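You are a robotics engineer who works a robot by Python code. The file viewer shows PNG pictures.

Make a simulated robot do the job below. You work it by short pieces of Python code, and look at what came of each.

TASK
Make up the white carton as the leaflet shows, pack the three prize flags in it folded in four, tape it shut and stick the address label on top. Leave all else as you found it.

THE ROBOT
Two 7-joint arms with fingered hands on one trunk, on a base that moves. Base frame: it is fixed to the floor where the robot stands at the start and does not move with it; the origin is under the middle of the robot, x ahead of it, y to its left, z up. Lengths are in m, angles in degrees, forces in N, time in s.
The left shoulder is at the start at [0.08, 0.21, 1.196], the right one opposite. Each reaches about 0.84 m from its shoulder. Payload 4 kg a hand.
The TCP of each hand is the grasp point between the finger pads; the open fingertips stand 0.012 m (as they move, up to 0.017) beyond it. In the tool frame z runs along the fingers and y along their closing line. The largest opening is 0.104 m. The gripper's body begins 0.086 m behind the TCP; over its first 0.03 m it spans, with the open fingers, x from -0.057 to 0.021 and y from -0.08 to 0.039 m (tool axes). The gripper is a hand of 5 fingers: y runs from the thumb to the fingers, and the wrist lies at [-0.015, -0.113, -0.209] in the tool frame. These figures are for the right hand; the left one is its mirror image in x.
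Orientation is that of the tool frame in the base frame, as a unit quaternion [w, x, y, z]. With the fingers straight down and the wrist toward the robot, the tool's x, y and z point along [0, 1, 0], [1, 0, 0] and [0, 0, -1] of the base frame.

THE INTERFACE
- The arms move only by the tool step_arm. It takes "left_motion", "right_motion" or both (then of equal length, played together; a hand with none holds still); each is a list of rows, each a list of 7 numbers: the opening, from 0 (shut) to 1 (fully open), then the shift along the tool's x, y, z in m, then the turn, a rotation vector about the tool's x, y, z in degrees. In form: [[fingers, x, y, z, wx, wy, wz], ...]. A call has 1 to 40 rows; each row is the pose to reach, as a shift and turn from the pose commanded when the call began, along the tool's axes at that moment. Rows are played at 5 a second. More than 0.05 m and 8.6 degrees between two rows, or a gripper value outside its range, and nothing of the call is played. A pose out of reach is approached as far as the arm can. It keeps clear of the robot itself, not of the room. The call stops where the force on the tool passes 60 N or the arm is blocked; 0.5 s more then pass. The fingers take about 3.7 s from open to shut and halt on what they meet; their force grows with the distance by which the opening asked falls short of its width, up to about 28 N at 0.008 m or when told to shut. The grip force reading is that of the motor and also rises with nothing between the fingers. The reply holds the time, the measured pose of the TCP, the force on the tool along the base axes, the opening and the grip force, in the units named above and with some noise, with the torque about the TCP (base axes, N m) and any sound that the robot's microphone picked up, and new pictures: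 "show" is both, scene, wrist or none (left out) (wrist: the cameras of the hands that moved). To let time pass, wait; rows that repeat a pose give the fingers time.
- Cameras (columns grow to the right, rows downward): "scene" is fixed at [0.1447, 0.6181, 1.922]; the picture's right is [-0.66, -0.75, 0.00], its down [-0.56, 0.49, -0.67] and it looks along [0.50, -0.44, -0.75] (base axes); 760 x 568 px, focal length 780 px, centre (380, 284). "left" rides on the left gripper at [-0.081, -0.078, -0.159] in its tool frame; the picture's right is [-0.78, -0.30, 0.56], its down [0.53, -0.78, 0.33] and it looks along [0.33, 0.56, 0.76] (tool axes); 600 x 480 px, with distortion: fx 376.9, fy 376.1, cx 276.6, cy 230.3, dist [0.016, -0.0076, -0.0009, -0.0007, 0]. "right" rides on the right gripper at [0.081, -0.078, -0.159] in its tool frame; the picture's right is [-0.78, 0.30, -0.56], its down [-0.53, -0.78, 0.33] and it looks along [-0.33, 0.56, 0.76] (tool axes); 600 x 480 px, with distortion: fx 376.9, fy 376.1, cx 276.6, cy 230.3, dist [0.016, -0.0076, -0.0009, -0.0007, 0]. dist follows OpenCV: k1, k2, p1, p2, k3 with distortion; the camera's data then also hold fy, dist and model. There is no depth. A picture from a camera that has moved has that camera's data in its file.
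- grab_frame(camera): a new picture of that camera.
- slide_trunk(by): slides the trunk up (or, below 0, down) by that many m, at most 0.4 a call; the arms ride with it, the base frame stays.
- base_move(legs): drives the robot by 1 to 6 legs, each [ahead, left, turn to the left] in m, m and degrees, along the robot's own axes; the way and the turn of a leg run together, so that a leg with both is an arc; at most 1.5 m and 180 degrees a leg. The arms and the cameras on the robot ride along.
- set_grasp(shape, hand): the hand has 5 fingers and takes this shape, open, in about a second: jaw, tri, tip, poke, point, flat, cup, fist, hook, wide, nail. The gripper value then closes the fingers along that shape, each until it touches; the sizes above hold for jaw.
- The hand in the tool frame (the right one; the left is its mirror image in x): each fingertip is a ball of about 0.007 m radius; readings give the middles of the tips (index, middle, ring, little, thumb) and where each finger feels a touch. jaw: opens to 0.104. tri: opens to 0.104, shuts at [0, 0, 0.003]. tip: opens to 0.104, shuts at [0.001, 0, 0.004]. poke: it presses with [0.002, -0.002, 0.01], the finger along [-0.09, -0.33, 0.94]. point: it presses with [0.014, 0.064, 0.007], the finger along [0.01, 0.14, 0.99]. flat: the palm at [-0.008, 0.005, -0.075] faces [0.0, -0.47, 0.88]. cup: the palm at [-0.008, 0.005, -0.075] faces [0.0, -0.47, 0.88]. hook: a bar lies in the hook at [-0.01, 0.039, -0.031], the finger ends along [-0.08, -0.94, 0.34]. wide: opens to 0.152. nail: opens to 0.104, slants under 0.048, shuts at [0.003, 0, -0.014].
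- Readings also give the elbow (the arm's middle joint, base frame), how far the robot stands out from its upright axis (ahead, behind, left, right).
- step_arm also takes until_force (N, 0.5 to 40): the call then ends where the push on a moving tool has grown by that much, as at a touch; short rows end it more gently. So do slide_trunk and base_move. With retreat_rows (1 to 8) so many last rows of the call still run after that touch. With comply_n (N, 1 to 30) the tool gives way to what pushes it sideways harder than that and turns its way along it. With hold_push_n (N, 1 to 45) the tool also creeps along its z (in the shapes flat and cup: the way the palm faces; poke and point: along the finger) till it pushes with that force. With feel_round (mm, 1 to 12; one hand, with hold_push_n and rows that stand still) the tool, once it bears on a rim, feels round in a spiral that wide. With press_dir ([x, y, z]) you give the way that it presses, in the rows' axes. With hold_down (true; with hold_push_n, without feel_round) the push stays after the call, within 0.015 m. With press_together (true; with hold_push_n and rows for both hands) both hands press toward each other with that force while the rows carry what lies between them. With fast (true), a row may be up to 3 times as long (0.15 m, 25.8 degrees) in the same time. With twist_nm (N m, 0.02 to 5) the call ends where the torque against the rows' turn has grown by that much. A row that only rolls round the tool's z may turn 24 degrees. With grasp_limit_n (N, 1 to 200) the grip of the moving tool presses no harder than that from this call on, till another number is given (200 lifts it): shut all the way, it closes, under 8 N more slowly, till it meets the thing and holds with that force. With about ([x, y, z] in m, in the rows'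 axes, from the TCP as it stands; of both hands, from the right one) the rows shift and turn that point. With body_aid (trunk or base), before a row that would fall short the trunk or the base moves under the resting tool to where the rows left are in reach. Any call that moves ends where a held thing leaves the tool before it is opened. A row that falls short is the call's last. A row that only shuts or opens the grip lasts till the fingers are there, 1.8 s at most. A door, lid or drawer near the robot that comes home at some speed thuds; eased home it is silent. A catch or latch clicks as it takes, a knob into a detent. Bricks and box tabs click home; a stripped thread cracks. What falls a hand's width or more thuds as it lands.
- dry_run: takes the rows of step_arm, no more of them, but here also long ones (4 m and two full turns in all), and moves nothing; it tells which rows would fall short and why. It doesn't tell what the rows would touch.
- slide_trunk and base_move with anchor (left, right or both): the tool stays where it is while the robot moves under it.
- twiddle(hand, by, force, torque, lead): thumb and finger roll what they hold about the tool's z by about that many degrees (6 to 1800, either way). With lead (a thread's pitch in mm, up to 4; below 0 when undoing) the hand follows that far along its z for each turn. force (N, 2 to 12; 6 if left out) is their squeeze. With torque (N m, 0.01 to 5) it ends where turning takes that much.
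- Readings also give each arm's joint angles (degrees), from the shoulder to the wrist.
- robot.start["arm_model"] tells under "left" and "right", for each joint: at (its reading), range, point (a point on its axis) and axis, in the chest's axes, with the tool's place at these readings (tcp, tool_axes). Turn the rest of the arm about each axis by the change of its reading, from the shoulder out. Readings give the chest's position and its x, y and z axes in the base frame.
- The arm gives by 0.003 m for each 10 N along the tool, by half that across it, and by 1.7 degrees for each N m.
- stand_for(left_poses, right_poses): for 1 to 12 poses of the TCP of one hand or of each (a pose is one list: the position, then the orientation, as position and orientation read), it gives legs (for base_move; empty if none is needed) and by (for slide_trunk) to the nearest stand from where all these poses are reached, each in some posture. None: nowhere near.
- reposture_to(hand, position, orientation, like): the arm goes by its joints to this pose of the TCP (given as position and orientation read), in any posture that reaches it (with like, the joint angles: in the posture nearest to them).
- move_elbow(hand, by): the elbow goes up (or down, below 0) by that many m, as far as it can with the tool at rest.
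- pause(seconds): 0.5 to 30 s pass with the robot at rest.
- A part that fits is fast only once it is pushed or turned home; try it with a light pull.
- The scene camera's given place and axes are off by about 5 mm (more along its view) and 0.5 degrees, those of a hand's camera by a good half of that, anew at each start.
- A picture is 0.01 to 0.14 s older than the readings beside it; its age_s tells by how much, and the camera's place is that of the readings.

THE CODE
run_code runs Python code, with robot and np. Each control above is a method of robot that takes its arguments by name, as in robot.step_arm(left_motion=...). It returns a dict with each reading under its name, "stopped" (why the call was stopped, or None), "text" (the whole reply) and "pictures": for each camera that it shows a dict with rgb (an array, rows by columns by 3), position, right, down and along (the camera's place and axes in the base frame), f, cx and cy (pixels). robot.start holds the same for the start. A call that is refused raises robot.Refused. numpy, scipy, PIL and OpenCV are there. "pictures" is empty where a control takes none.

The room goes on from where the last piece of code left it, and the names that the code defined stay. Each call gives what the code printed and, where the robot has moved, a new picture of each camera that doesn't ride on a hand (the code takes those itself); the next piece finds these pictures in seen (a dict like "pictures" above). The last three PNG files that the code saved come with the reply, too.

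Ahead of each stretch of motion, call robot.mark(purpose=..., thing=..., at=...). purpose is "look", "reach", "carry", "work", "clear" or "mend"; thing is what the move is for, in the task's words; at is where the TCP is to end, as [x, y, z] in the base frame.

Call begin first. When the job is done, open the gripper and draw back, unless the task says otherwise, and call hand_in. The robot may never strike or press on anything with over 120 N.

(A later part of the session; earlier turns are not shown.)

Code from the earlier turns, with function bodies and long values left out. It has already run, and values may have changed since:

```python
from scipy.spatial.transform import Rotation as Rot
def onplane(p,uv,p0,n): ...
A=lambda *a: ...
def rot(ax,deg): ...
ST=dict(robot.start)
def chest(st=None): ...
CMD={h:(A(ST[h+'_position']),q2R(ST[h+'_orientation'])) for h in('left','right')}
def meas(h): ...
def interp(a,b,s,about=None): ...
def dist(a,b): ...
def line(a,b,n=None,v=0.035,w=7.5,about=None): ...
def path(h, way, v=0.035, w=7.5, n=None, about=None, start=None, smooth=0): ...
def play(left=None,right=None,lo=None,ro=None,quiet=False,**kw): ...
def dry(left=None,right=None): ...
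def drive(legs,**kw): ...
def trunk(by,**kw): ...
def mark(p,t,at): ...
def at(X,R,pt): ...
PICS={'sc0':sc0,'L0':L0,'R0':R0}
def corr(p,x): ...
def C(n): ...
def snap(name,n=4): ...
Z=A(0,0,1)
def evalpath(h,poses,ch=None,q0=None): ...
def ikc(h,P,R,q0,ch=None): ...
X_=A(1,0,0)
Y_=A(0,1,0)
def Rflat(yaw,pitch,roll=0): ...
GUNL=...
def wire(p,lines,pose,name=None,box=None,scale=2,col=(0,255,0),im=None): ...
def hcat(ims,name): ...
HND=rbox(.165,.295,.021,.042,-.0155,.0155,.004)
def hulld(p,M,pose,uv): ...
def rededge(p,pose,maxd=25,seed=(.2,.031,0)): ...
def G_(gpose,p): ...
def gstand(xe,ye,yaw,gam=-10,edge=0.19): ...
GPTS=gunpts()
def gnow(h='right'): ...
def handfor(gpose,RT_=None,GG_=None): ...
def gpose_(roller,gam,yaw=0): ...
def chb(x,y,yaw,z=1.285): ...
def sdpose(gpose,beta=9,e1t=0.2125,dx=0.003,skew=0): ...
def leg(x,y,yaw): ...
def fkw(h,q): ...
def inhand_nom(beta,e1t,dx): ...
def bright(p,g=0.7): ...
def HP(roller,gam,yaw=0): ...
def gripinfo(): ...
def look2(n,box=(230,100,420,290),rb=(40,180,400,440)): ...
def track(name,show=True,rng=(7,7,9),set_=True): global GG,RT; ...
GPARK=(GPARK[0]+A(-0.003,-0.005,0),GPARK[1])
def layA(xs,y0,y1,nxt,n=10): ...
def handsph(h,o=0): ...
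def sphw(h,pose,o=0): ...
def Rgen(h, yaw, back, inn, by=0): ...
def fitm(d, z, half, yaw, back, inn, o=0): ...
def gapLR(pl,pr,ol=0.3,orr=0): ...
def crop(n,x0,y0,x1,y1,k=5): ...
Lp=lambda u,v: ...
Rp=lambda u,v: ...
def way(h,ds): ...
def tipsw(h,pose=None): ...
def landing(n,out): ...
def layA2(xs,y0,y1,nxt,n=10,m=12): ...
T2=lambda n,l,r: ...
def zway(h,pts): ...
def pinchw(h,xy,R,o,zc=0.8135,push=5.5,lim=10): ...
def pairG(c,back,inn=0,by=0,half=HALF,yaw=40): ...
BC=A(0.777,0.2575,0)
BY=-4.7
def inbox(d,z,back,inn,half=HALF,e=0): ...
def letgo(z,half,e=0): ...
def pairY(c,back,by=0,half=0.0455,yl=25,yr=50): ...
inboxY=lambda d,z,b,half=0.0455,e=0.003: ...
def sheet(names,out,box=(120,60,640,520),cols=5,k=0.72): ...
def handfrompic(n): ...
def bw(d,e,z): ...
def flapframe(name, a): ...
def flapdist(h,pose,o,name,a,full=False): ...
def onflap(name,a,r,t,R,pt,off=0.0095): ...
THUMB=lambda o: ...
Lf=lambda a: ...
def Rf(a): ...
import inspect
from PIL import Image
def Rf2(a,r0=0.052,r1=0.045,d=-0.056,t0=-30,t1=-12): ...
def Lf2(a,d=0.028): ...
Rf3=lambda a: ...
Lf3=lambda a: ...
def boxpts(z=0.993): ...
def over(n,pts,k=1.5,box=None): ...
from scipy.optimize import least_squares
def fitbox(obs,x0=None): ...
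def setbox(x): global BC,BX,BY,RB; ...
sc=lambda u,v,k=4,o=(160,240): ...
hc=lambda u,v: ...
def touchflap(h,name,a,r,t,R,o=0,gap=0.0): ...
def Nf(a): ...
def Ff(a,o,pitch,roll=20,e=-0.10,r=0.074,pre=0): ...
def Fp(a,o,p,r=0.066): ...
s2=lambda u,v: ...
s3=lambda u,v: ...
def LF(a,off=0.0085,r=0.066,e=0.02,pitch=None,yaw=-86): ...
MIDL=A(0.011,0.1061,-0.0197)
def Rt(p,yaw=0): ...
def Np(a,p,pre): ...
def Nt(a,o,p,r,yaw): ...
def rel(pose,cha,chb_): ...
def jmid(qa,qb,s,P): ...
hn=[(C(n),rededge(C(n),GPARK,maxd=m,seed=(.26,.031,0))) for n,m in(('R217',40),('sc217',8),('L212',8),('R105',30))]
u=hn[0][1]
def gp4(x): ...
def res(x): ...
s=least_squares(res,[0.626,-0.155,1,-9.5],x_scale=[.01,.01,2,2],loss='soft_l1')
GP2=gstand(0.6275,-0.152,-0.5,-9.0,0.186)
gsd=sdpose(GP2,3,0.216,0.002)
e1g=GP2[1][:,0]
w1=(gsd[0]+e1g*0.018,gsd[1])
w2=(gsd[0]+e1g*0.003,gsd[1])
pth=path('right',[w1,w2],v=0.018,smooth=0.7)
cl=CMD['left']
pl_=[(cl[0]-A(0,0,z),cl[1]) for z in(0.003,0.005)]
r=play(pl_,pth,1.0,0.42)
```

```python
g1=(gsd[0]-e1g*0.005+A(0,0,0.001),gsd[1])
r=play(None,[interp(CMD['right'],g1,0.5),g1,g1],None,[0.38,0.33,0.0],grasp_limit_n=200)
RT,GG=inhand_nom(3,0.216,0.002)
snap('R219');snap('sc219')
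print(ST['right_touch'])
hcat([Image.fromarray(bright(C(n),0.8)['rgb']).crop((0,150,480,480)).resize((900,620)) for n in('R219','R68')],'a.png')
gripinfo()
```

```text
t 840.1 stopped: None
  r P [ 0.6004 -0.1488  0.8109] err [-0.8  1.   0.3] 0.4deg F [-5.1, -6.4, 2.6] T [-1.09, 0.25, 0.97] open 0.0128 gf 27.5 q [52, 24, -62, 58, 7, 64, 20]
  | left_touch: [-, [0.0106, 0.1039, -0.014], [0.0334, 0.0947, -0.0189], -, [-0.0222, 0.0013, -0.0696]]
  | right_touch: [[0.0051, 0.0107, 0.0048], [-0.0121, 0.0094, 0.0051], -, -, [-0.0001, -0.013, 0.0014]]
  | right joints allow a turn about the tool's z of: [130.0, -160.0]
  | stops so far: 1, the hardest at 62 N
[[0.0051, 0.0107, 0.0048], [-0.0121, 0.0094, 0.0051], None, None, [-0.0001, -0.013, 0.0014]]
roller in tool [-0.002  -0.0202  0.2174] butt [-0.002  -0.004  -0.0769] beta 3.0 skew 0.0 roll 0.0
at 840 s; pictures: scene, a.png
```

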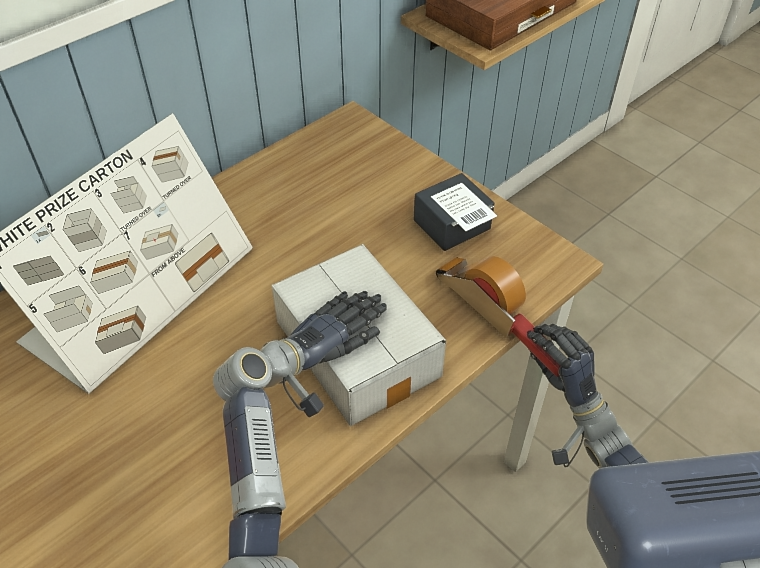

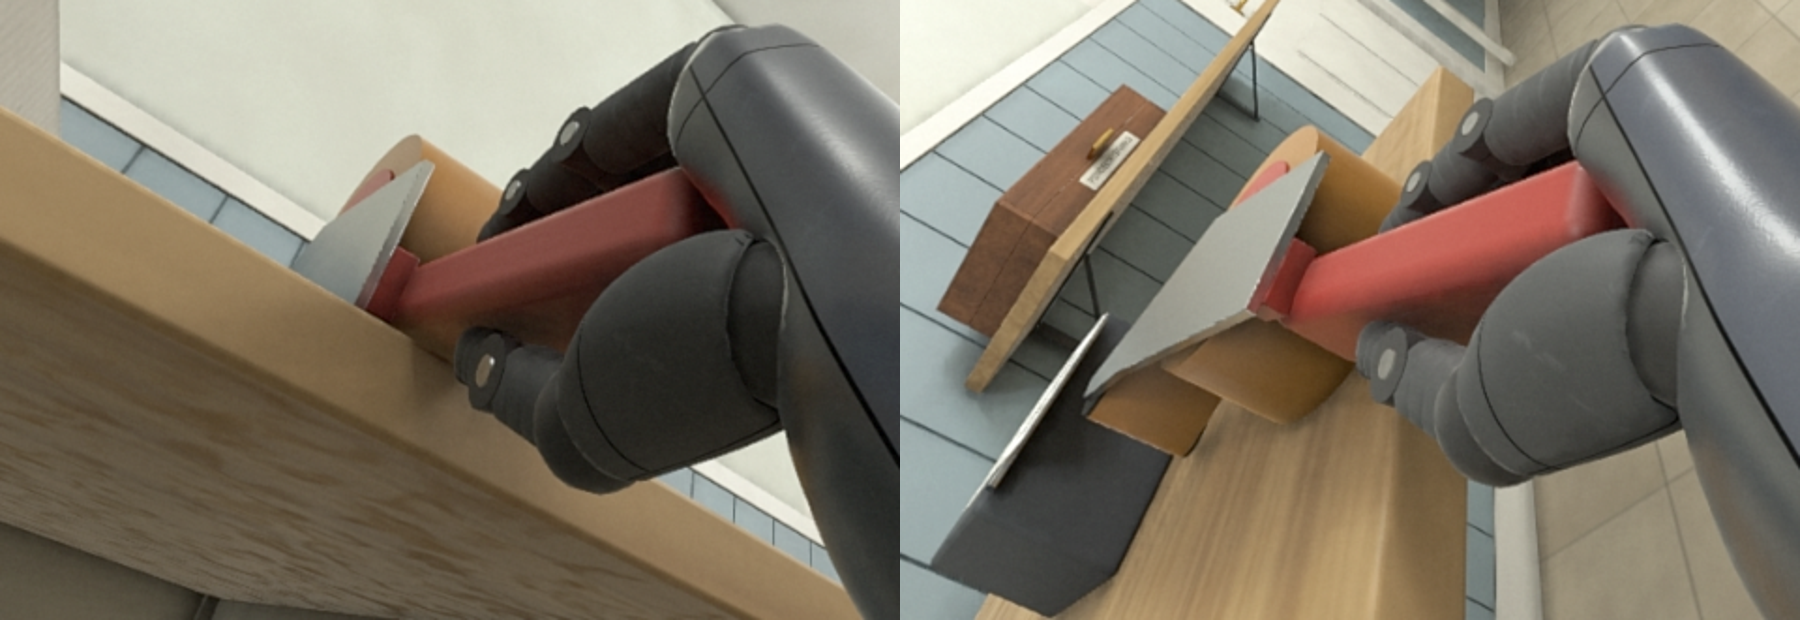

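```python
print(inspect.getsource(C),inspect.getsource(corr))
import io,contextlib,time
def handof(n):
    p=C(n);q=C('R219');P0,R0=H219
    M=R0.T@np.stack([q['right'],q['down'],q['along']],1);t=R0.T@(A(q['position'])-P0)
    R=np.stack([p['right'],p['down'],p['along']],1)@M.T;return A(p['position'])-R@t,R
H219=meas('right')
RT0,GG0=RT.copy(),GG.copy();HIST={}
t0=time.time()
for i in range(69,90):
    n='R%d'%i
    if n not in PICS: continue
    PICS['R999']=dict(PICS['R219']);PICS['R999']['rgb']=PICS[n]['rgb']
    with contextlib.redirect_stdout(io.StringIO()) as buf: track('R999',rng=(12,5,3) if i in(88,83,84,79) else (6,3,3))
    P,R=handof(n);g=(P+R@RT,R@GG);HIST[i]=(P,R,RT.copy(),GG.copy())
    print(i,'TCP',P.round(3),'pitch %.1f'%np.degrees(np.arctan2(-R[2,2],np.hypot(R[0,2],R[1,2])*np.sign(R[0,2]))),'| roller',g[0].round(3),'gam %.1f'%np.degrees(np.arcsin(g[1][2,0])),buf.getvalue().split('\n')[0].split('beta')[1],buf.getvalue().split('\n')[1][:10])
    if time.time()-t0>100: break
RTl,GGl=RT.copy(),GG.copy();RT,GG=RT0,GG0
```

```text
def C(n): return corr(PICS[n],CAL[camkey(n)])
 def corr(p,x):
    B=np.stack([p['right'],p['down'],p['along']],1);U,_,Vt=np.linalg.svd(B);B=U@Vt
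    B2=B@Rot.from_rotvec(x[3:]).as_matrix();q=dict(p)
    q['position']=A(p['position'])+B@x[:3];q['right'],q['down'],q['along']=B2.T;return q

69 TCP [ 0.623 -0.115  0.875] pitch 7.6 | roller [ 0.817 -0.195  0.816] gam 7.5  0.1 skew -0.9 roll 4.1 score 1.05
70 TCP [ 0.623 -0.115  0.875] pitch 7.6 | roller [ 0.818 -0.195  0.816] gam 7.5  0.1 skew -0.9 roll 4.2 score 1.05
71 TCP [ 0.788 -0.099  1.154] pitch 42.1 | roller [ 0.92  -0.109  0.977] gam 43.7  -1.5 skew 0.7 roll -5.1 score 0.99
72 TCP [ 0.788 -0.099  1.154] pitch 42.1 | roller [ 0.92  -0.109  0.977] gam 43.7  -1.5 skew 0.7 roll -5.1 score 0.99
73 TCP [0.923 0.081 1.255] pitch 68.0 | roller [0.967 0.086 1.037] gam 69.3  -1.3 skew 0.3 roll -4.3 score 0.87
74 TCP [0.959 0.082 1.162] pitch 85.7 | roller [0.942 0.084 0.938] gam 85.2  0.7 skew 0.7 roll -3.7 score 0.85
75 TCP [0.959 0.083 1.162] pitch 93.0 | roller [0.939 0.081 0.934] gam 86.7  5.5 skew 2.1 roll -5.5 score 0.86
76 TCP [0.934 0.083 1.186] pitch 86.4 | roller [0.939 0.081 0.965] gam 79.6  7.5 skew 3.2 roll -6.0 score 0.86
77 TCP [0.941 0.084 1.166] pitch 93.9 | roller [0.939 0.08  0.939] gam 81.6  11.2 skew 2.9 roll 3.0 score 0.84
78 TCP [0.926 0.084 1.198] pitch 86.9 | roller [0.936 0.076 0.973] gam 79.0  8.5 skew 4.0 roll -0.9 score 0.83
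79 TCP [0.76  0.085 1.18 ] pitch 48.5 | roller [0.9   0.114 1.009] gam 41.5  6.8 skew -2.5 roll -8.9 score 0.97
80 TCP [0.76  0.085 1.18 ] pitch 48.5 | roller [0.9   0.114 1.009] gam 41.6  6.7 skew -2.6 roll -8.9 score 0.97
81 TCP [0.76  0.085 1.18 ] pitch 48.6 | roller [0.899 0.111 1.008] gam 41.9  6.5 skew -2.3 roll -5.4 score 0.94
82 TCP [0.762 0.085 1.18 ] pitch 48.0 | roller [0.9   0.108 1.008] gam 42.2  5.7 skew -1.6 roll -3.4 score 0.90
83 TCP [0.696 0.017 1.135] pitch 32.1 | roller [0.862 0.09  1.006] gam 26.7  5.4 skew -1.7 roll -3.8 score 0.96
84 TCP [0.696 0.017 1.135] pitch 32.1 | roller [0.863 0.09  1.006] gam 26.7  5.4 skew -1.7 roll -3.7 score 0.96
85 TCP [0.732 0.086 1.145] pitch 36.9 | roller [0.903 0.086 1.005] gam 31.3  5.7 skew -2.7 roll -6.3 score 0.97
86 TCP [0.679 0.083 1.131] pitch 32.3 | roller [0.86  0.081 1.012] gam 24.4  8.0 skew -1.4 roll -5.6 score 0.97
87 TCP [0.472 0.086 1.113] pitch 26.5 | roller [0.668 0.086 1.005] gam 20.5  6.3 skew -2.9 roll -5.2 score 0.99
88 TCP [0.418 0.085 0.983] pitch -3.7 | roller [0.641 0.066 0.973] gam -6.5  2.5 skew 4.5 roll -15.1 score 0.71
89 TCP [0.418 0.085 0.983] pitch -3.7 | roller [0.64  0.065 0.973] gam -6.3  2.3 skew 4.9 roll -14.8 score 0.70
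at 840 s; pictures: none, as the robot has not moved
```

```python
over('sc219',np.vstack([boxpts(0.904),boxpts(0.8),bw(0,0.131,0.907),bw(0,-0.131,0.907)]),4,(250,220,480,440)).save('a.png')
pl_pt=G_(GPARK,(0,0,0.029));e3=GPARK[1][:,2]
for uv in((222,272),(133,450),(500,137),(537,262),(122,510),(190,332)):
    X=onplane(C('L212'),(uv[0]/4+300-.5,uv[1]/4-.5),pl_pt,e3);print(uv,GPARK[1].T@(X-GPARK[0]))
SY=BY-90;US=rot(Z,SY)@X_;VS=rot(Z,SY)@Y_
def sp(u,z,v=0): return BC+US*u+VS*v+Z*z
def HB(roller,gam,beta,yaw=None):
    return handfor(gpose_(roller,gam,SY if yaw is None else yaw),*inhand_nom(beta,0.216,0.002))
ZT=0.9075
far=[HB(sp(0.16,0.96),70,0),HB(sp(0.16,0.857),83,0),HB(sp(0.143,0.857),82,13),HB(sp(0.143,0.89),78,12),HB(sp(0.139,0.915),58,9),HB(sp(0.125,ZT+0.012),40,10),HB(sp(0.10,ZT+0.012),30,10)]
near=[HB(sp(-0.125,ZT+0.012),30,10),HB(sp(-0.141,0.91),20,0),HB(sp(-0.143,0.857),10,-10),HB(sp(-0.143,0.875),52,-13)]
def dens(ps,a=None):
    out=[ps[0]]
    for p in ps[1:]: out+=line(out[-1],p,v=0.05,w=12)
    return out
Lh1=meas('left');Lh2=at(sp(0.0,0.9145,0.058),Rflat(-88+SY,15),MIDL)
for S in((0.30,0.30,-20,1.2),(0.31,0.33,-25,1.2),(0.32,0.36,-29,1.2),(0.31,0.33,-25,1.15),(0.33,0.33,-20,1.15)):
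    chF=chb(*S);sN=A(S[0],S[1],0)-US*0.225;chN=chb(sN[0],sN[1],S[2],S[3])
    q0=ikc('right',*far[0],A(20,50,-35,60,20,-50,10),chF)[0]
    mm,ee,els,qs=evalpath('right',dens(far),chF,q0);m2,e2,el2,q2=evalpath('right',dens(near),chN,qs[-1])
    print(S,'far',round(mm),round(ee,4),qs[2].round(),qs[-1].round(),'| near',round(m2),round(e2,4));print('     ',q2[2].round(),q2[-5].round(),q2[-1].round(),'elbow',((el2-chN[0])@chN[1])[[0,-5,-1]].round(2).tolist())
    for p,ch in((Lh1,chF),(Lh2,chF),(Lh2,chN)):
        q,e,a,el=ikc('left',*p,A(ST['left_joint angles']),ch);print('      left',q.round(),round(e,4),el.round(2))
```

```text
(222, 272) [0.0722 0.0744 0.029 ]
(133, 450) [0.0126 0.0197 0.029 ]
(500, 137) [0.1773 0.0735 0.029 ]
(537, 262) [0.1796 0.0207 0.029 ]
(122, 510) [-0.0028 -0.0053  0.029 ]
(190, 332) [0.0527 0.0575 0.029 ]
(0.3, 0.3, -20, 1.2) far 17 0.0 [ -3.  75. -35.  62.  20. -82.  25.] [ 25.  -3. -60. 130. -35. -46.  24.] | near 17 0.0
      [ 30. -39. -41. 118. -39.  21.  15.] [ 39. -31. -36.  83. -26.  68.   6.] [ 19.  12. -55. 122. -31. -51.  33.] elbow [[0.05, -0.21, -0.3], [-0.06, -0.11, -0.25], [0.12, -0.24, -0.29]]
      left [ 44.  24. -64.  86.  74. -53. -59.] 0.0 [0.55 0.54 0.92]
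      left [ 52.  46. -70.  82.  87. -73. -62.] 0.0 [0.62 0.6  0.99]
      left [ 11.  75. -49.   2. 100. -73. -99.] 0.0181 [0.51 0.48 1.11]
(0.31, 0.33, -25, 1.2) far 18 0.0 [ -5.  76. -36.  59.  23. -79.  22.] [ 26.  -1. -57. 129. -23. -43.  17.] | near 18 0.0
      [ 14. -29. -32. 118. -23.  15.   8.] [ 20. -23. -30.  83. -14.  64.   2.] [ 18.  13. -51. 121. -23. -47.  27.] elbow [[0.05, -0.22, -0.3], [-0.05, -0.17, -0.27], [0.12, -0.24, -0.29]]
      left [ 45.  18. -59.  89.  67. -54. -57.] 0.0 [0.55 0.53 0.91]
      left [ 56.  42. -69.  87.  81. -74. -58.] 0.0 [0.63 0.61 0.97]
      left [ 14.  75. -49.   2. 100. -74. -98.] 0.0093 [0.54 0.49 1.11]
(0.32, 0.36, -29, 1.2) far 19 0.0 [ -6.  77. -36.  56.  26. -76.  19.] [ 30.   0. -56. 128. -10. -42.   8.] | near 19 0.0001
      [ -8. -23. -14. 118.  -3.  12.  -3.] [ -8. -18. -12.  82.  -2.  62.  -2.] [ -1.  10. -27. 120. -11. -43.  13.] elbow [[0.06, -0.22, -0.3], [-0.03, -0.23, -0.28], [0.11, -0.22, -0.3]]
      left [ 45.  16. -58.  91.  62. -53. -54.] 0.0 [0.56 0.54 0.91]
      left [ 60.  42. -73.  91.  80. -70. -54.] 0.0 [0.65 0.63 0.97]
      left [ 16.  75. -49.   2. 100. -75. -96.] 0.0026 [0.55 0.5  1.11]
(0.31, 0.33, -25, 1.15) far 15 0.0 [ -7.  83. -34.  55.  25. -82.  21.] [ 27.  21. -65. 132. -21. -64.  31.] | near 15 0.0
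      [ 14. -27. -36. 126. -26.   3.  11.] [ 20. -27. -30.  94. -18.  56.   5.] [  9.  24. -43. 124. -17. -59.  26.] elbow [[0.16, -0.27, -0.28], [-0.07, -0.17, -0.26], [0.18, -0.24, -0.28]]
      left [ 45.  24. -60.  95.  65. -57. -46.] 0.0 [0.57 0.54 0.87]
      left [ 56.  49. -68.  91.  86. -75. -51.] 0.0 [0.65 0.62 0.95]
      left [ 14.  80. -50.   2. 100. -79. -94.] 0.0049 [0.54 0.49 1.08]
(0.33, 0.33, -20, 1.15) far 7 0.0 [  2.  79. -34.  67.  25. -89.  23.] [ 50.  33. -90. 140. -24. -71.  46.] | near 0 0.0181
      [  67.   52. -141.  131.  -79.  -76.   98.] [  55.   43. -147.   95. -104. -100.  122.] [ 44.  71. -95. 132. -13. -78.  81.] elbow [[0.17, -0.35, -0.25], [0.19, -0.39, -0.21], [0.27, -0.42, -0.09]]
      left [ 38.  25. -63.  95.  64. -53. -43.] 0.0 [0.59 0.56 0.87]
      left [ 49.  50. -70.  92.  85. -73. -49.] 0.0 [0.67 0.63 0.95]
      left [  8.  80. -50.   2. 100. -78. -93.] 0.0039 [0.55 0.49 1.08]
at 840 s; pictures: a.png
```

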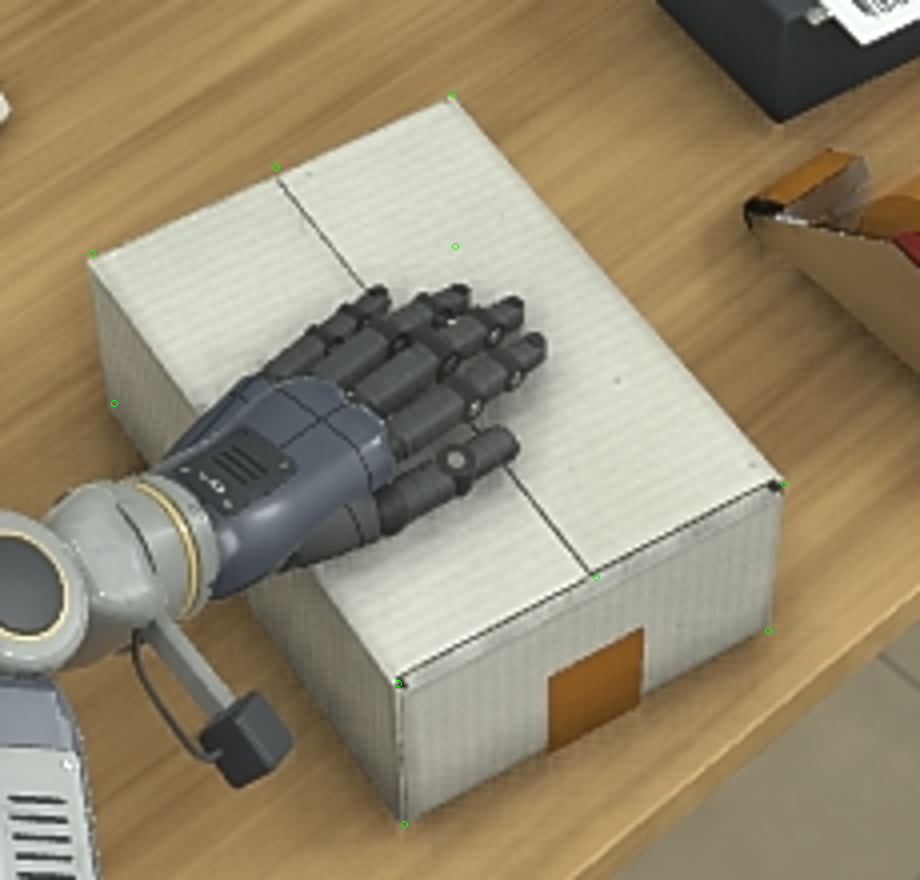

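```python
Lh2=at(sp(-0.005,0.9145,0.058),Rflat(-76,12),MIDL)
far=[HB(sp(0.16,0.96),70,0),HB(sp(0.16,0.857),83,0),HB(sp(0.143,0.857),82,13),HB(sp(0.143,0.89),78,12),HB(sp(0.139,0.915),58,9),HB(sp(0.125,ZT+0.012),42,10),HB(sp(0.10,ZT+0.012),35,10)]
near=[HB(sp(-0.12,ZT+0.012),35,10),HB(sp(-0.141,0.91),20,0),HB(sp(-0.143,0.857),15,-13),HB(sp(-0.143,0.875),52,-13)]
for S in((0.29,0.34,-26,1.2),(0.30,0.36,-28,1.2),(0.29,0.36,-29,1.18),(0.29,0.32,-23,1.2)):
    chF=chb(*S);sN=A(S[0],S[1],0)-US*0.22;chN=chb(sN[0],sN[1],S[2],S[3])
    q0=ikc('right',*far[0],A(20,50,-35,60,20,-50,10),chF)[0]
    mm,ee,els,qs=evalpath('right',dens(far),chF,q0);m2,e2,el2,q2=evalpath('right',dens(near),chN,qs[-1])
    print(S,'far',round(mm),round(ee,4),qs[3].round(),qs[-1].round(),'| near',round(m2),round(e2,4));print('     ',q2[2].round(),q2[-5].round(),q2[-1].round(),'elbow',((el2-chN[0])@chN[1])[[0,-5,-1]].round(2).tolist())
    for p,ch in((Lh1,chF),(Lh2,chF),(Lh2,chN)):
        q,e,a,el=ikc('left',*p,A(ST['left_joint angles']),ch);print('      left',q.round(),round(e,4),el.round(2))
```

```text
(0.29, 0.34, -26, 1.2) far 21 0.0001 [-11.  81. -35.  38.  26. -70.  16.] [ 28.  26. -65. 124. -15. -62.  34.] | near 22 0.0
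      [ 17. -16. -40. 122. -20. -10.   8.] [ 20. -20. -32.  86. -13.  56.   2.] [ 17.  17. -51. 118. -20. -46.  29.] elbow [[0.18, -0.28, -0.27], [-0.04, -0.18, -0.28], [0.15, -0.25, -0.29]]
      left [ 44.  24. -61.  85.  71. -51. -56.] 0.0 [0.56 0.55 0.92]
      left [ 57.  15. -56. 104.  51. -74. -45.] 0.0 [0.51 0.54 0.91]
      left [ 31.  59. -56.  44.  90. -55. -62.] 0.0 [0.49 0.57 1.03]
(0.3, 0.36, -28, 1.2) far 21 0.0 [-11.  81. -35.  38.  27. -70.  14.] [ 29.  24. -62. 124. -10. -59.  29.] | near 22 0.0
      [ 10. -15. -31. 122.  -2. -10.  -6.] [ -2. -17. -17.  87.  -4.  55.  -1.] [  3.  13. -31. 118. -12. -43.  16.] elbow [[0.17, -0.28, -0.28], [-0.03, -0.22, -0.28], [0.13, -0.22, -0.3]]
      left [ 43.  22. -59.  86.  67. -50. -54.] 0.0 [0.57 0.55 0.92]
      left [ 57.  12. -56. 106.  47. -73. -44.] 0.0 [0.51 0.55 0.9 ]
      left [ 34.  57. -57.  48.  87. -53. -58.] 0.0 [0.5  0.59 1.03]
(0.29, 0.36, -29, 1.18) far 4 0.0001 [-15.  87. -32.  29.  27. -68.  11.] [ 12.  25. -44. 122.  -8. -62.  22.] | near 23 0.0
      [ 12.  -9. -36. 122. -12. -16.   6.] [  8. -17. -25.  89.  -9.  50.   2.] [  6.  20. -36. 116. -12. -48.  21.] elbow [[0.19, -0.25, -0.28], [-0.03, -0.2, -0.28], [0.17, -0.23, -0.29]]
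      left [ 44.  24. -59.  88.  67. -51. -51.] 0.0 [0.57 0.55 0.9 ]
      left [ 53.  15. -50. 106.  49. -76. -41.] 0.0 [0.52 0.55 0.89]
      left [ 35.  59. -56.  48.  88. -55. -57.] 0.0 [0.5  0.58 1.02]
(0.29, 0.32, -23, 1.2) far 21 0.0001 [ -9.  79. -35.  44.  24. -73.  19.] [ 25.  22. -63. 126. -20. -64.  33.] | near 21 0.0
      [ 21. -21. -45. 123. -34.  -9.  18.] [ 33. -27. -37.  87. -22.  59.   6.] [ 21.  17. -57. 120. -26. -49.  34.] elbow [[0.17, -0.27, -0.28], [-0.05, -0.14, -0.26], [0.14, -0.25, -0.29]]
      left [ 44.  25. -63.  84.  73. -51. -58.] 0.0 [0.55 0.54 0.92]
      left [ 58.  17. -59. 103.  54. -73. -46.] 0.0 [0.5  0.54 0.91]
      left [ 29.  60. -55.  41.  92. -56. -65.] 0.0 [0.48 0.56 1.04]
at 840 s; pictures: none, as the robot has not moved
```

```python
SF=(0.305,0.355,-27,1.21)
mark('carry','tape gun',far[0][0])
r=trunk(float(SF[3]-ST['chest position'][2]),anchor='left')
snap('R220');snap('sc220');track('R220')
look2(220,box=(420,170,680,430))
```

```text
t 843.5 stopped: None
  l P [0.7734 0.1373 0.8444] err [0. 0. 0.] 0.0deg F [-0.2, -2.5, 17.0] T [0.32, 0.1, 0.01] open 0.0 gf 0.1 q [19, 55, -45, 27, 106, -60, -91]
  r P [ 0.6023 -0.1497  0.9886] err [0. 0. 0.] 0.0deg F [-4.6, -6.4, -3.9] T [-0.76, 0.87, 0.81] open 0.0119 gf 27.8 q [53, 24, -64, 58, 7, 63, 20]
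  | left_touch: [-, [0.0112, 0.1028, -0.0145], [0.0325, 0.0947, -0.0203], -, [-0.023, 0.0003, -0.0691]]
  | right_touch: [[0.0054, 0.0068, 0.0045], [-0.0108, 0.0081, 0.0029], -, -, [-0.0009, -0.0148, 0.0015]]
  | stops so far: 1, the hardest at 62 N
[0.1098, 0.2704, 1.2102]
roller in tool [-0.0005 -0.0399  0.2171] butt [-0.0041 -0.0026 -0.0752] beta -1.1 skew -0.8 roll 0.8
score 1.08 roller [ 0.8222 -0.153   0.9693] gam -4.3 yaw 0.0 tilt -1.1
[ 0.8222 -0.153   0.9693] [[0.0063, 0.0112, 0.0052], [-0.0106, 0.0113, 0.0045], [-0.0285, 0.0064, -0.0002], [-0.0423, 0.0078, -0.0122], [-0.001, -0.0188, 0.0023]]
at 844 s; pictures: scene, a.png
```

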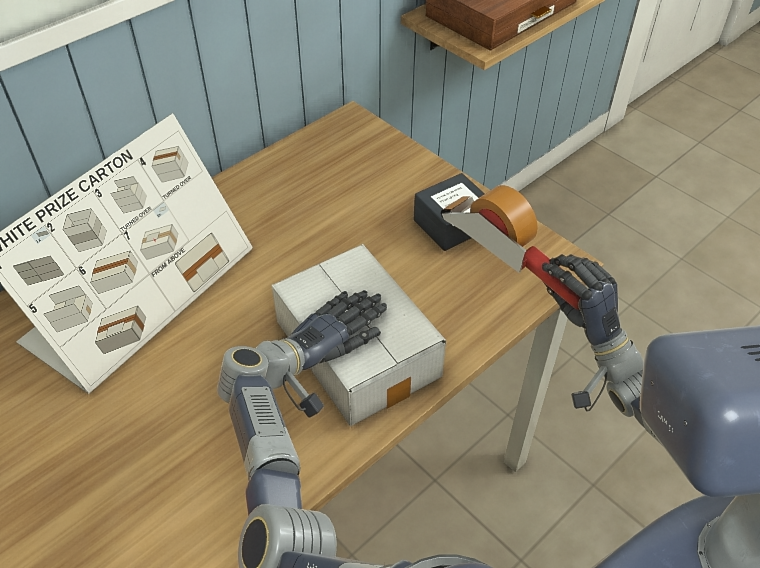

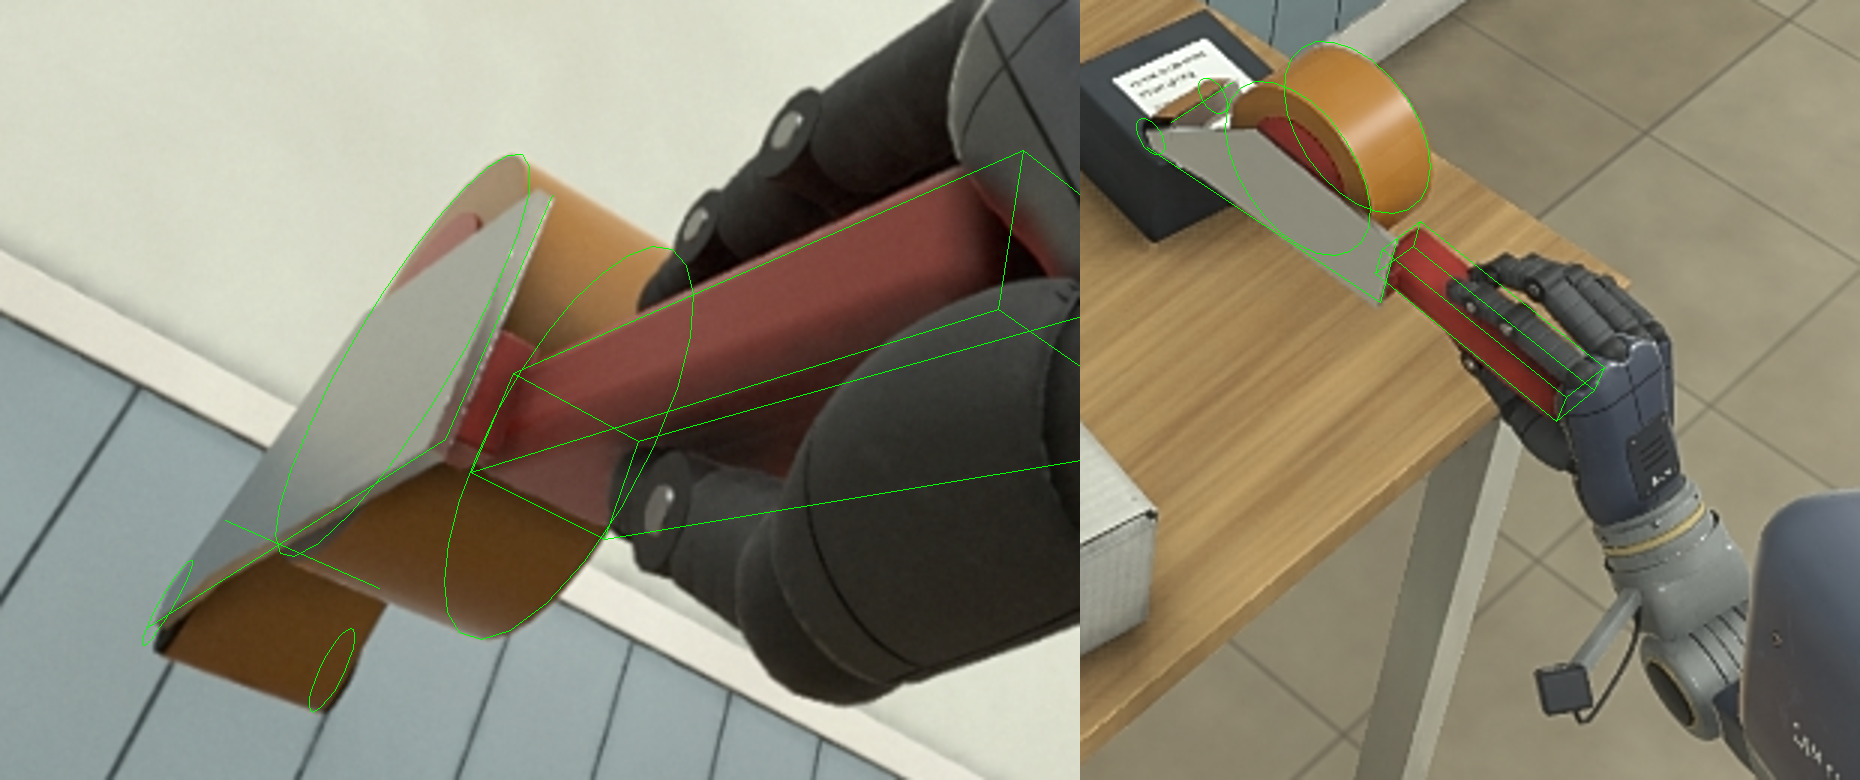

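```python
chF=chb(*SF);c0=chest()
hov=HP(sp(0.14,1.0),60,SY)
tv=rel(hov,chF,c0);qa=A(ST['right_joint angles'])
qb=ikc('right',*tv,A(5,60,-40,80,10,-70,20))[0];print(tv[0],qb.round())
Pa=CMD['right'][0];N_=12;qq=[];pth=[]
for s in np.linspace(0,1,N_+1)[1:]:
    P=Pa+(tv[0]-Pa)*s+A(0.0,-0.02,0.02)*np.sin(np.pi*s)
    q=jmid(qa,qb,s,P) if s<1 else qb;qq.append(q);pth.append(fkw('right',q) if s<1 else tv)
print(np.round([dist(a,b) for a,b in zip([CMD['right']]+pth[:-1],pth)],3).T)
mm,ee,els,qs=evalpath('right',pth);print(np.c_[np.round(qq),qs.round()],mm)
for p in pth:
    g=(p[0]+p[1]@RT,p[1]@GG);X=g[0]+GPTS@g[1].T;print(g[0].round(3),'low',X[:,2].min().round(3),'gam %.0f tilt %.0f'%(np.degrees(np.arcsin(g[1][2,0])),np.degrees(np.arcsin(g[1][2,2]))))
p2=line(CMD['right'],tv,v=0.03,w=6);print(evalpath('right',p2)[3].round())
```

```text
[0.6876 0.0726 1.2058] [  1.  68. -34.  92.  15. -84.  26.]
[[0.028 0.028 0.027 0.027 0.027 0.027 0.027 0.027 0.027 0.028 0.028 0.028]
 [7.141 6.668 5.574 5.16  5.464 6.084 6.597 6.738 6.637 6.674 7.291 9.102]]
[[ 54.  20. -62.  69.   8.  51.  21.  55.  21. -64.  69.  10.  51.  20.]
 [ 53.  16. -59.  78.   9.  39.  21.  55.  17. -63.  78.  12.  39.  19.]
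 [ 50.  14. -56.  86.   9.  27.  22.  54.  16. -62.  86.  15.  27.  18.]
 [ 47.  15. -53.  93.  10.  14.  22.  50.  16. -58.  93.  18.  15.  16.]
 [ 43.  18. -51.  99.  11.   2.  23.  44.  18. -52.  98.  19.   2.  15.]
 [ 40.  22. -49. 103.  11. -10.  23.  38.  22. -47. 103.  16. -10.  17.]
 [ 36.  29. -48. 105.  12. -22.  24.  34.  28. -45. 105.  14. -23.  20.]
 [ 31.  36. -46. 107.  12. -35.  24.  29.  35. -44. 107.  13. -35.  22.]
 [ 24.  43. -43. 107.  13. -47.  25.  25.  43. -43. 107.  13. -47.  25.]
 [ 18.  51. -40. 105.  13. -59.  25.  19.  52. -42. 105.  14. -59.  27.]
 [ 10.  59. -37. 100.  14. -71.  26.  13.  61. -42. 100.  16. -70.  29.]
 [  1.  68. -34.  92.  15. -84.  26.   6.  71. -40.  92.  19. -82.  31.]] 32.879145040133594
[ 0.828 -0.142  0.983] low 0.97 gam -2 tilt 5
[ 0.834 -0.125  0.994] low 0.979 gam 1 tilt 11
[ 0.838 -0.104  1.002] low 0.986 gam 5 tilt 15
[ 0.839 -0.079  1.008] low 0.99 gam 10 tilt 17
[ 0.839 -0.055  1.01 ] low 0.992 gam 15 tilt 17
[ 0.836 -0.033  1.01 ] low 0.992 gam 20 tilt 15
[ 0.831 -0.013  1.008] low 0.991 gam 26 tilt 12
[0.824 0.003 1.006] low 0.99 gam 32 tilt 8
[0.816 0.018 1.004] low 0.99 gam 38 tilt 5
[0.805 0.033 1.002] low 0.989 gam 44 tilt 3
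[0.789 0.049 1.001] low 0.989 gam 51 tilt 1
[0.765 0.067 0.999] low 0.989 gam 60 tilt 0
[[ 60.  22. -68.  71.   4.  49.  21.]
 [ 64.  21. -72.  81.   1.  35.  23.]
 [ 64.  22. -74.  90.  -0.  20.  23.]
 [ 60.  23. -71.  98.   0.   5.  23.]
 [ 52.  26. -66. 103.  -0. -10.  25.]
 [ 43.  32. -61. 107.  -1. -25.  29.]
 [ 35.  40. -58. 108.   2. -40.  32.]
 [ 28.  49. -55. 107.   6. -53.  35.]
 [ 22.  59. -52. 104.  12. -64.  36.]
 [ 16.  67. -49.  99.  18. -73.  37.]
 [ 10.  75. -47.  92.  23. -80.  36.]]
at 844 s; pictures: none, as the robot has not moved
```

```python
cl=CMD['left'];pl_=[(cl[0]-A(0,0,z),cl[1]) for z in(0.003,0.004)]
r=play(pl_,p2,1.0,0.0)
if not r['stopped']:
    r=drive([leg(*SF[:3])],anchor='left')
    snap('R221');snap('sc221');snap('L221');track('R221')
    look2(221,box=(220,120,460,360))
```

```text
t 847.0 stopped: None
  l P [0.7736 0.1375 0.8439] err [0.2 0.2 3.5] 0.2deg F [-2.0, -1.7, 22.0] T [0.24, 0.17, -0.01] open 0.0 gf 0.0 q [19, 55, -45, 27, 106, -60, -91]
  r P [0.6849 0.0728 1.2074] err [-2.7  0.2  1.6] 0.7deg F [-3.2, 0.1, -4.5] T [-0.16, 0.2, -0.04] open 0.011 gf 27.9 q [9, 74, -46, 93, 22, -80, 36]
  | left_touch: [-, [0.0103, 0.1044, -0.0147], [0.0324, 0.0947, -0.0188], -, [-0.0221, 0.0008, -0.0685]]
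  | right_touch: [[0.008, 0.0071, 0.0038], [-0.0115, 0.0079, 0.0037], -, -, [0.0005, -0.0152, 0.002]]
  | left joints allow a turn about the tool's z of: [10.0, -40.0]
  | right joints allow a turn about the tool's z of: [130.0, -150.0]
  | stops so far: 1, the hardest at 62 N
t 852.1 stopped: None
  l P [0.7736 0.1374 0.8431] err [0. 0. 0.] 0.0deg F [-1.8, -1.8, 24.7] T [0.51, 0.12, 0.19] open 0.0 gf 0.0 q [47, 21, -65, 86, 68, -48, -56]
  r P [0.8559 0.0807 1.2072] err [0. 0. 0.] 0.0deg F [-2.1, -0.5, -4.1] T [-0.02, 0.27, 0.07] open 0.0104 gf 28.5 q [9, 74, -46, 93, 22, -80, 36]
  | left_touch: [-, [0.0113, 0.1034, -0.0143], [0.0327, 0.0946, -0.0187], -, [-0.021, -0.0012, -0.0696]]
  | right_touch: [[0.0052, 0.0075, 0.004], [-0.0116, 0.0067, 0.0042], -, -, [0.0008, -0.0147, 0.0031]]
  | stops so far: 1, the hardest at 62 N
[0.3092, 0.3495, -27.4] [0.3095, 0.3502, 1.2105]
roller in tool [ 0.0007 -0.0426  0.2174] butt [-0.0032 -0.0023 -0.0745] beta -1.7 skew -0.7 roll -0.4
score 0.89 roller [0.9326 0.067  0.9998] gam 60.1 yaw -10.4 tilt 0.7
[0.9326 0.067  0.9998] [[0.0048, 0.0113, 0.0042], [-0.0106, 0.0113, 0.0045], [-0.0285, 0.0064, -0.0002], [-0.0423, 0.0078, -0.0122], [-0.0001, -0.02, 0.0027]]
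at 852 s; pictures: scene, a.png
```

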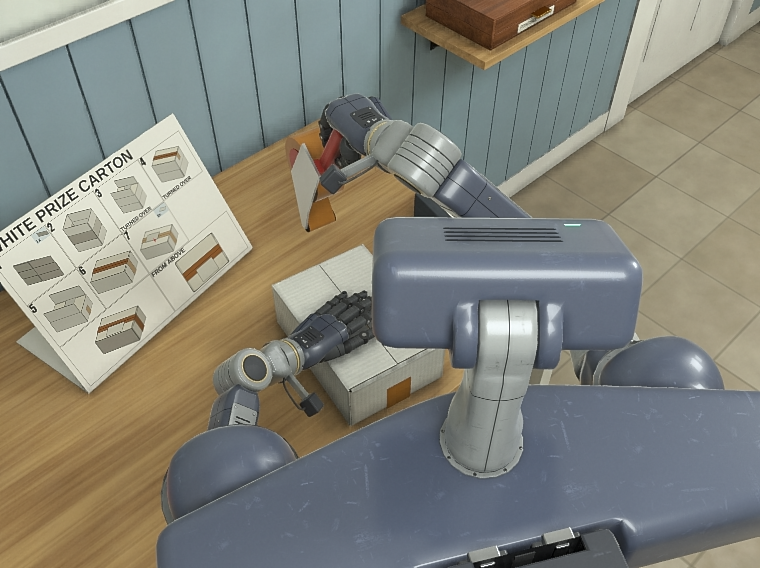

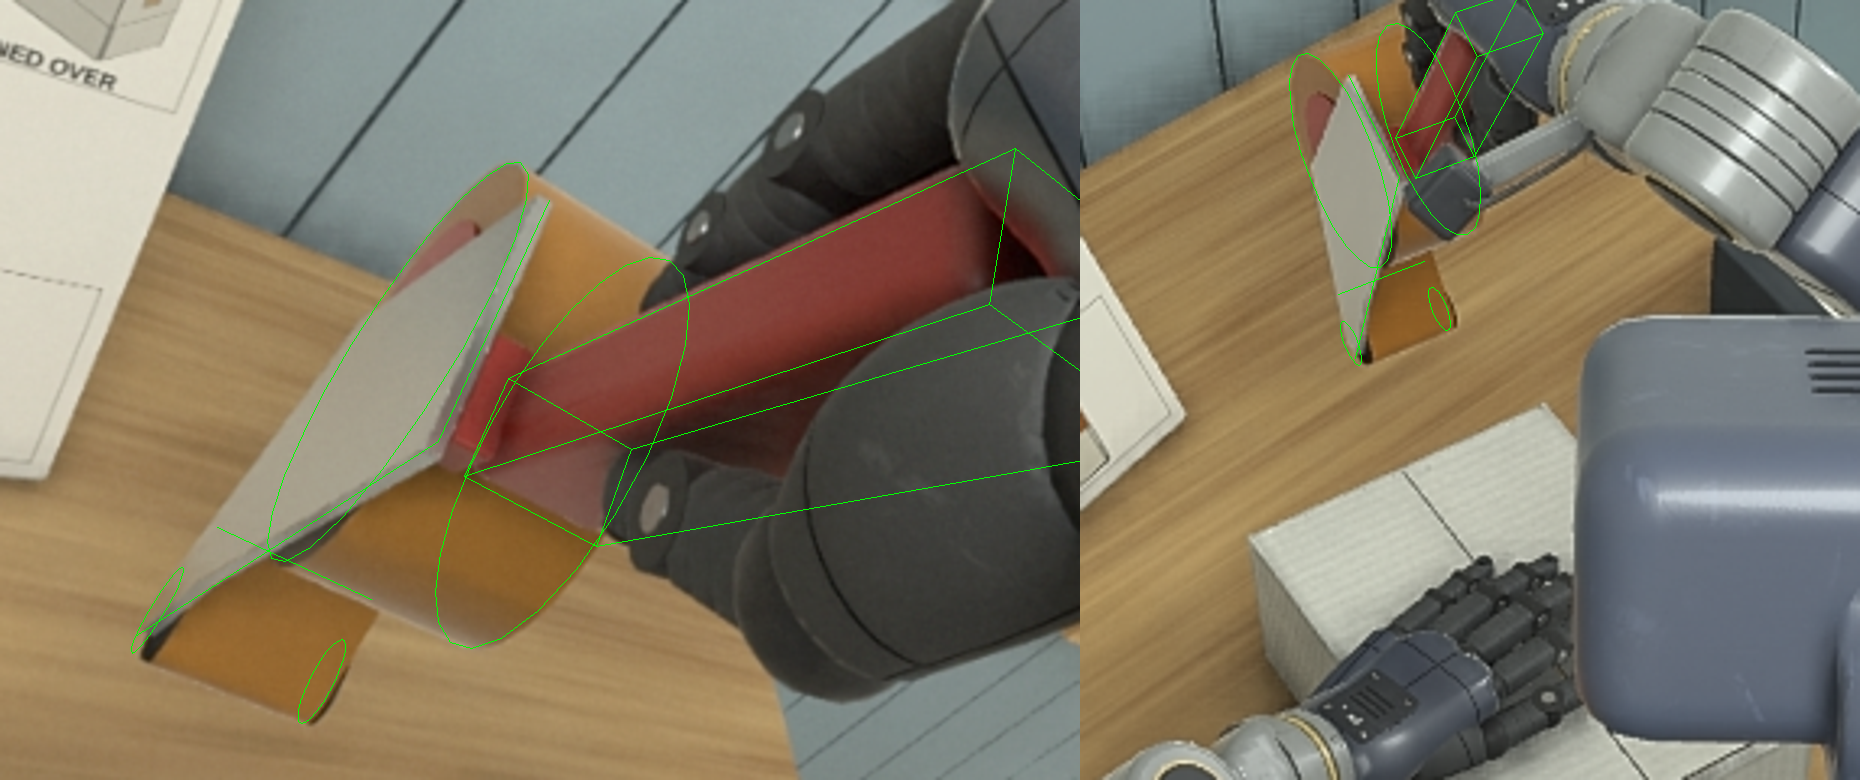

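```python
RTa,GGa=RT.copy(),GG.copy();b_a=-1.7
def HV(roller,gam,bv,yaw=None):
    yaw=SY if yaw is None else yaw
    P,R=handfor(gpose_(roller,gam,yaw),RTa,GGa);return P,rot(rot(Z,yaw)@Y_,bv-b_a)@R
def gauge():
    P,R=meas('right');Pc,Rc=CMD['right'];rv=np.degrees(Rot.from_matrix(R@Rc.T).as_rotvec())
    print('pitch err %.2f roll err %.2f yaw err %.2f'%(rv@VS,rv@US,rv[2]),'dP',(np.array([(P-Pc)@US,(P-Pc)@VS,(P-Pc)[2]])*1000).round(1),'F',ST['right_ft_force'],'T',ST['right_torque'],'left F',ST['left_ft_force'],meas('left')[0][2])
def where():
    g=gnow();v=g[0]-BC;print('roller u %.4f v %.4f z %.4f'%(v@US,v@VS,g[0][2]))
w=[HV(sp(0.165,0.95),74,b_a),HV(sp(0.158,0.875),83,b_a),HV(sp(0.150,0.855),84,b_a)]
pth=path('right',w,v=0.025,w=5,smooth=0.8)
pr=line(w[-1],HV(sp(0.143,0.855),84,11),n=4)
dry(None,pth+pr)
mark('work','tape on the white carton',pr[-1][0])
r=play(None,pth+pr,None,0.0);gauge()
snap('R222');snap('sc222');track('R222',rng=(14,3,3));where()
look2(222,box=(220,120,460,360))
```

```text
every row is in reach
right fingertips at the last pose, as now bent (base frame): [[0.961, 0.076, 1.072], [0.96, 0.06, 1.072], [0.952, 0.044, 1.076], [0.953, 0.03, 1.088], [0.93, 0.076, 1.075]]
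t 855.0 stopped: None
  r P [0.958  0.0725 1.0777] err [ 6.9 -0.2  1.5] 2.9deg F [5.9, -1.6, -4.0] T [-0.55, -1.15, 0.0] open 0.0107 gf 28.3 q [-12, 88, -44, 28, 38, -74, 13]
  | left_touch: [-, [0.0109, 0.1023, -0.0138], [0.0324, 0.0948, -0.0196], -, [-0.0255, 0.0038, -0.0658]]
  | right_touch: [[0.0066, 0.0113, 0.0064], [-0.0123, 0.0111, 0.0059], -, -, [-0.0008, -0.0106, 0.0017]]
  | right joints allow a turn about the tool's z of: [30.0, -20.0]
  | heard: rip
  | stops so far: 1, the hardest at 62 N
pitch err -2.85 roll err -0.03 yaw err 0.24 dP [6.8 0.9 1.5] F [5.9, -1.6, -4.0] T [-0.55, -1.15, 0.0] left F [-5.5, -2.0, 7.7] 0.8463
roller in tool [ 0.0045 -0.0122  0.2204] butt [-0.0044 -0.0048 -0.0741] beta 4.7 skew -1.6 roll -1.6
score 0.91 roller [0.938  0.0773 0.8579] gam 87.3 yaw -10.1 tilt 0.9
roller u 0.1423 v 0.0047 z 0.8579
[0.938  0.0773 0.8579] [[0.006, 0.0139, 0.0056], [-0.0113, 0.0165, 0.0046], [-0.0285, 0.0064, -0.0002], [-0.0423, 0.0078, -0.0122], [-0.0003, -0.0166, 0.0021]]
at 855 s; pictures: scene, a.png
```

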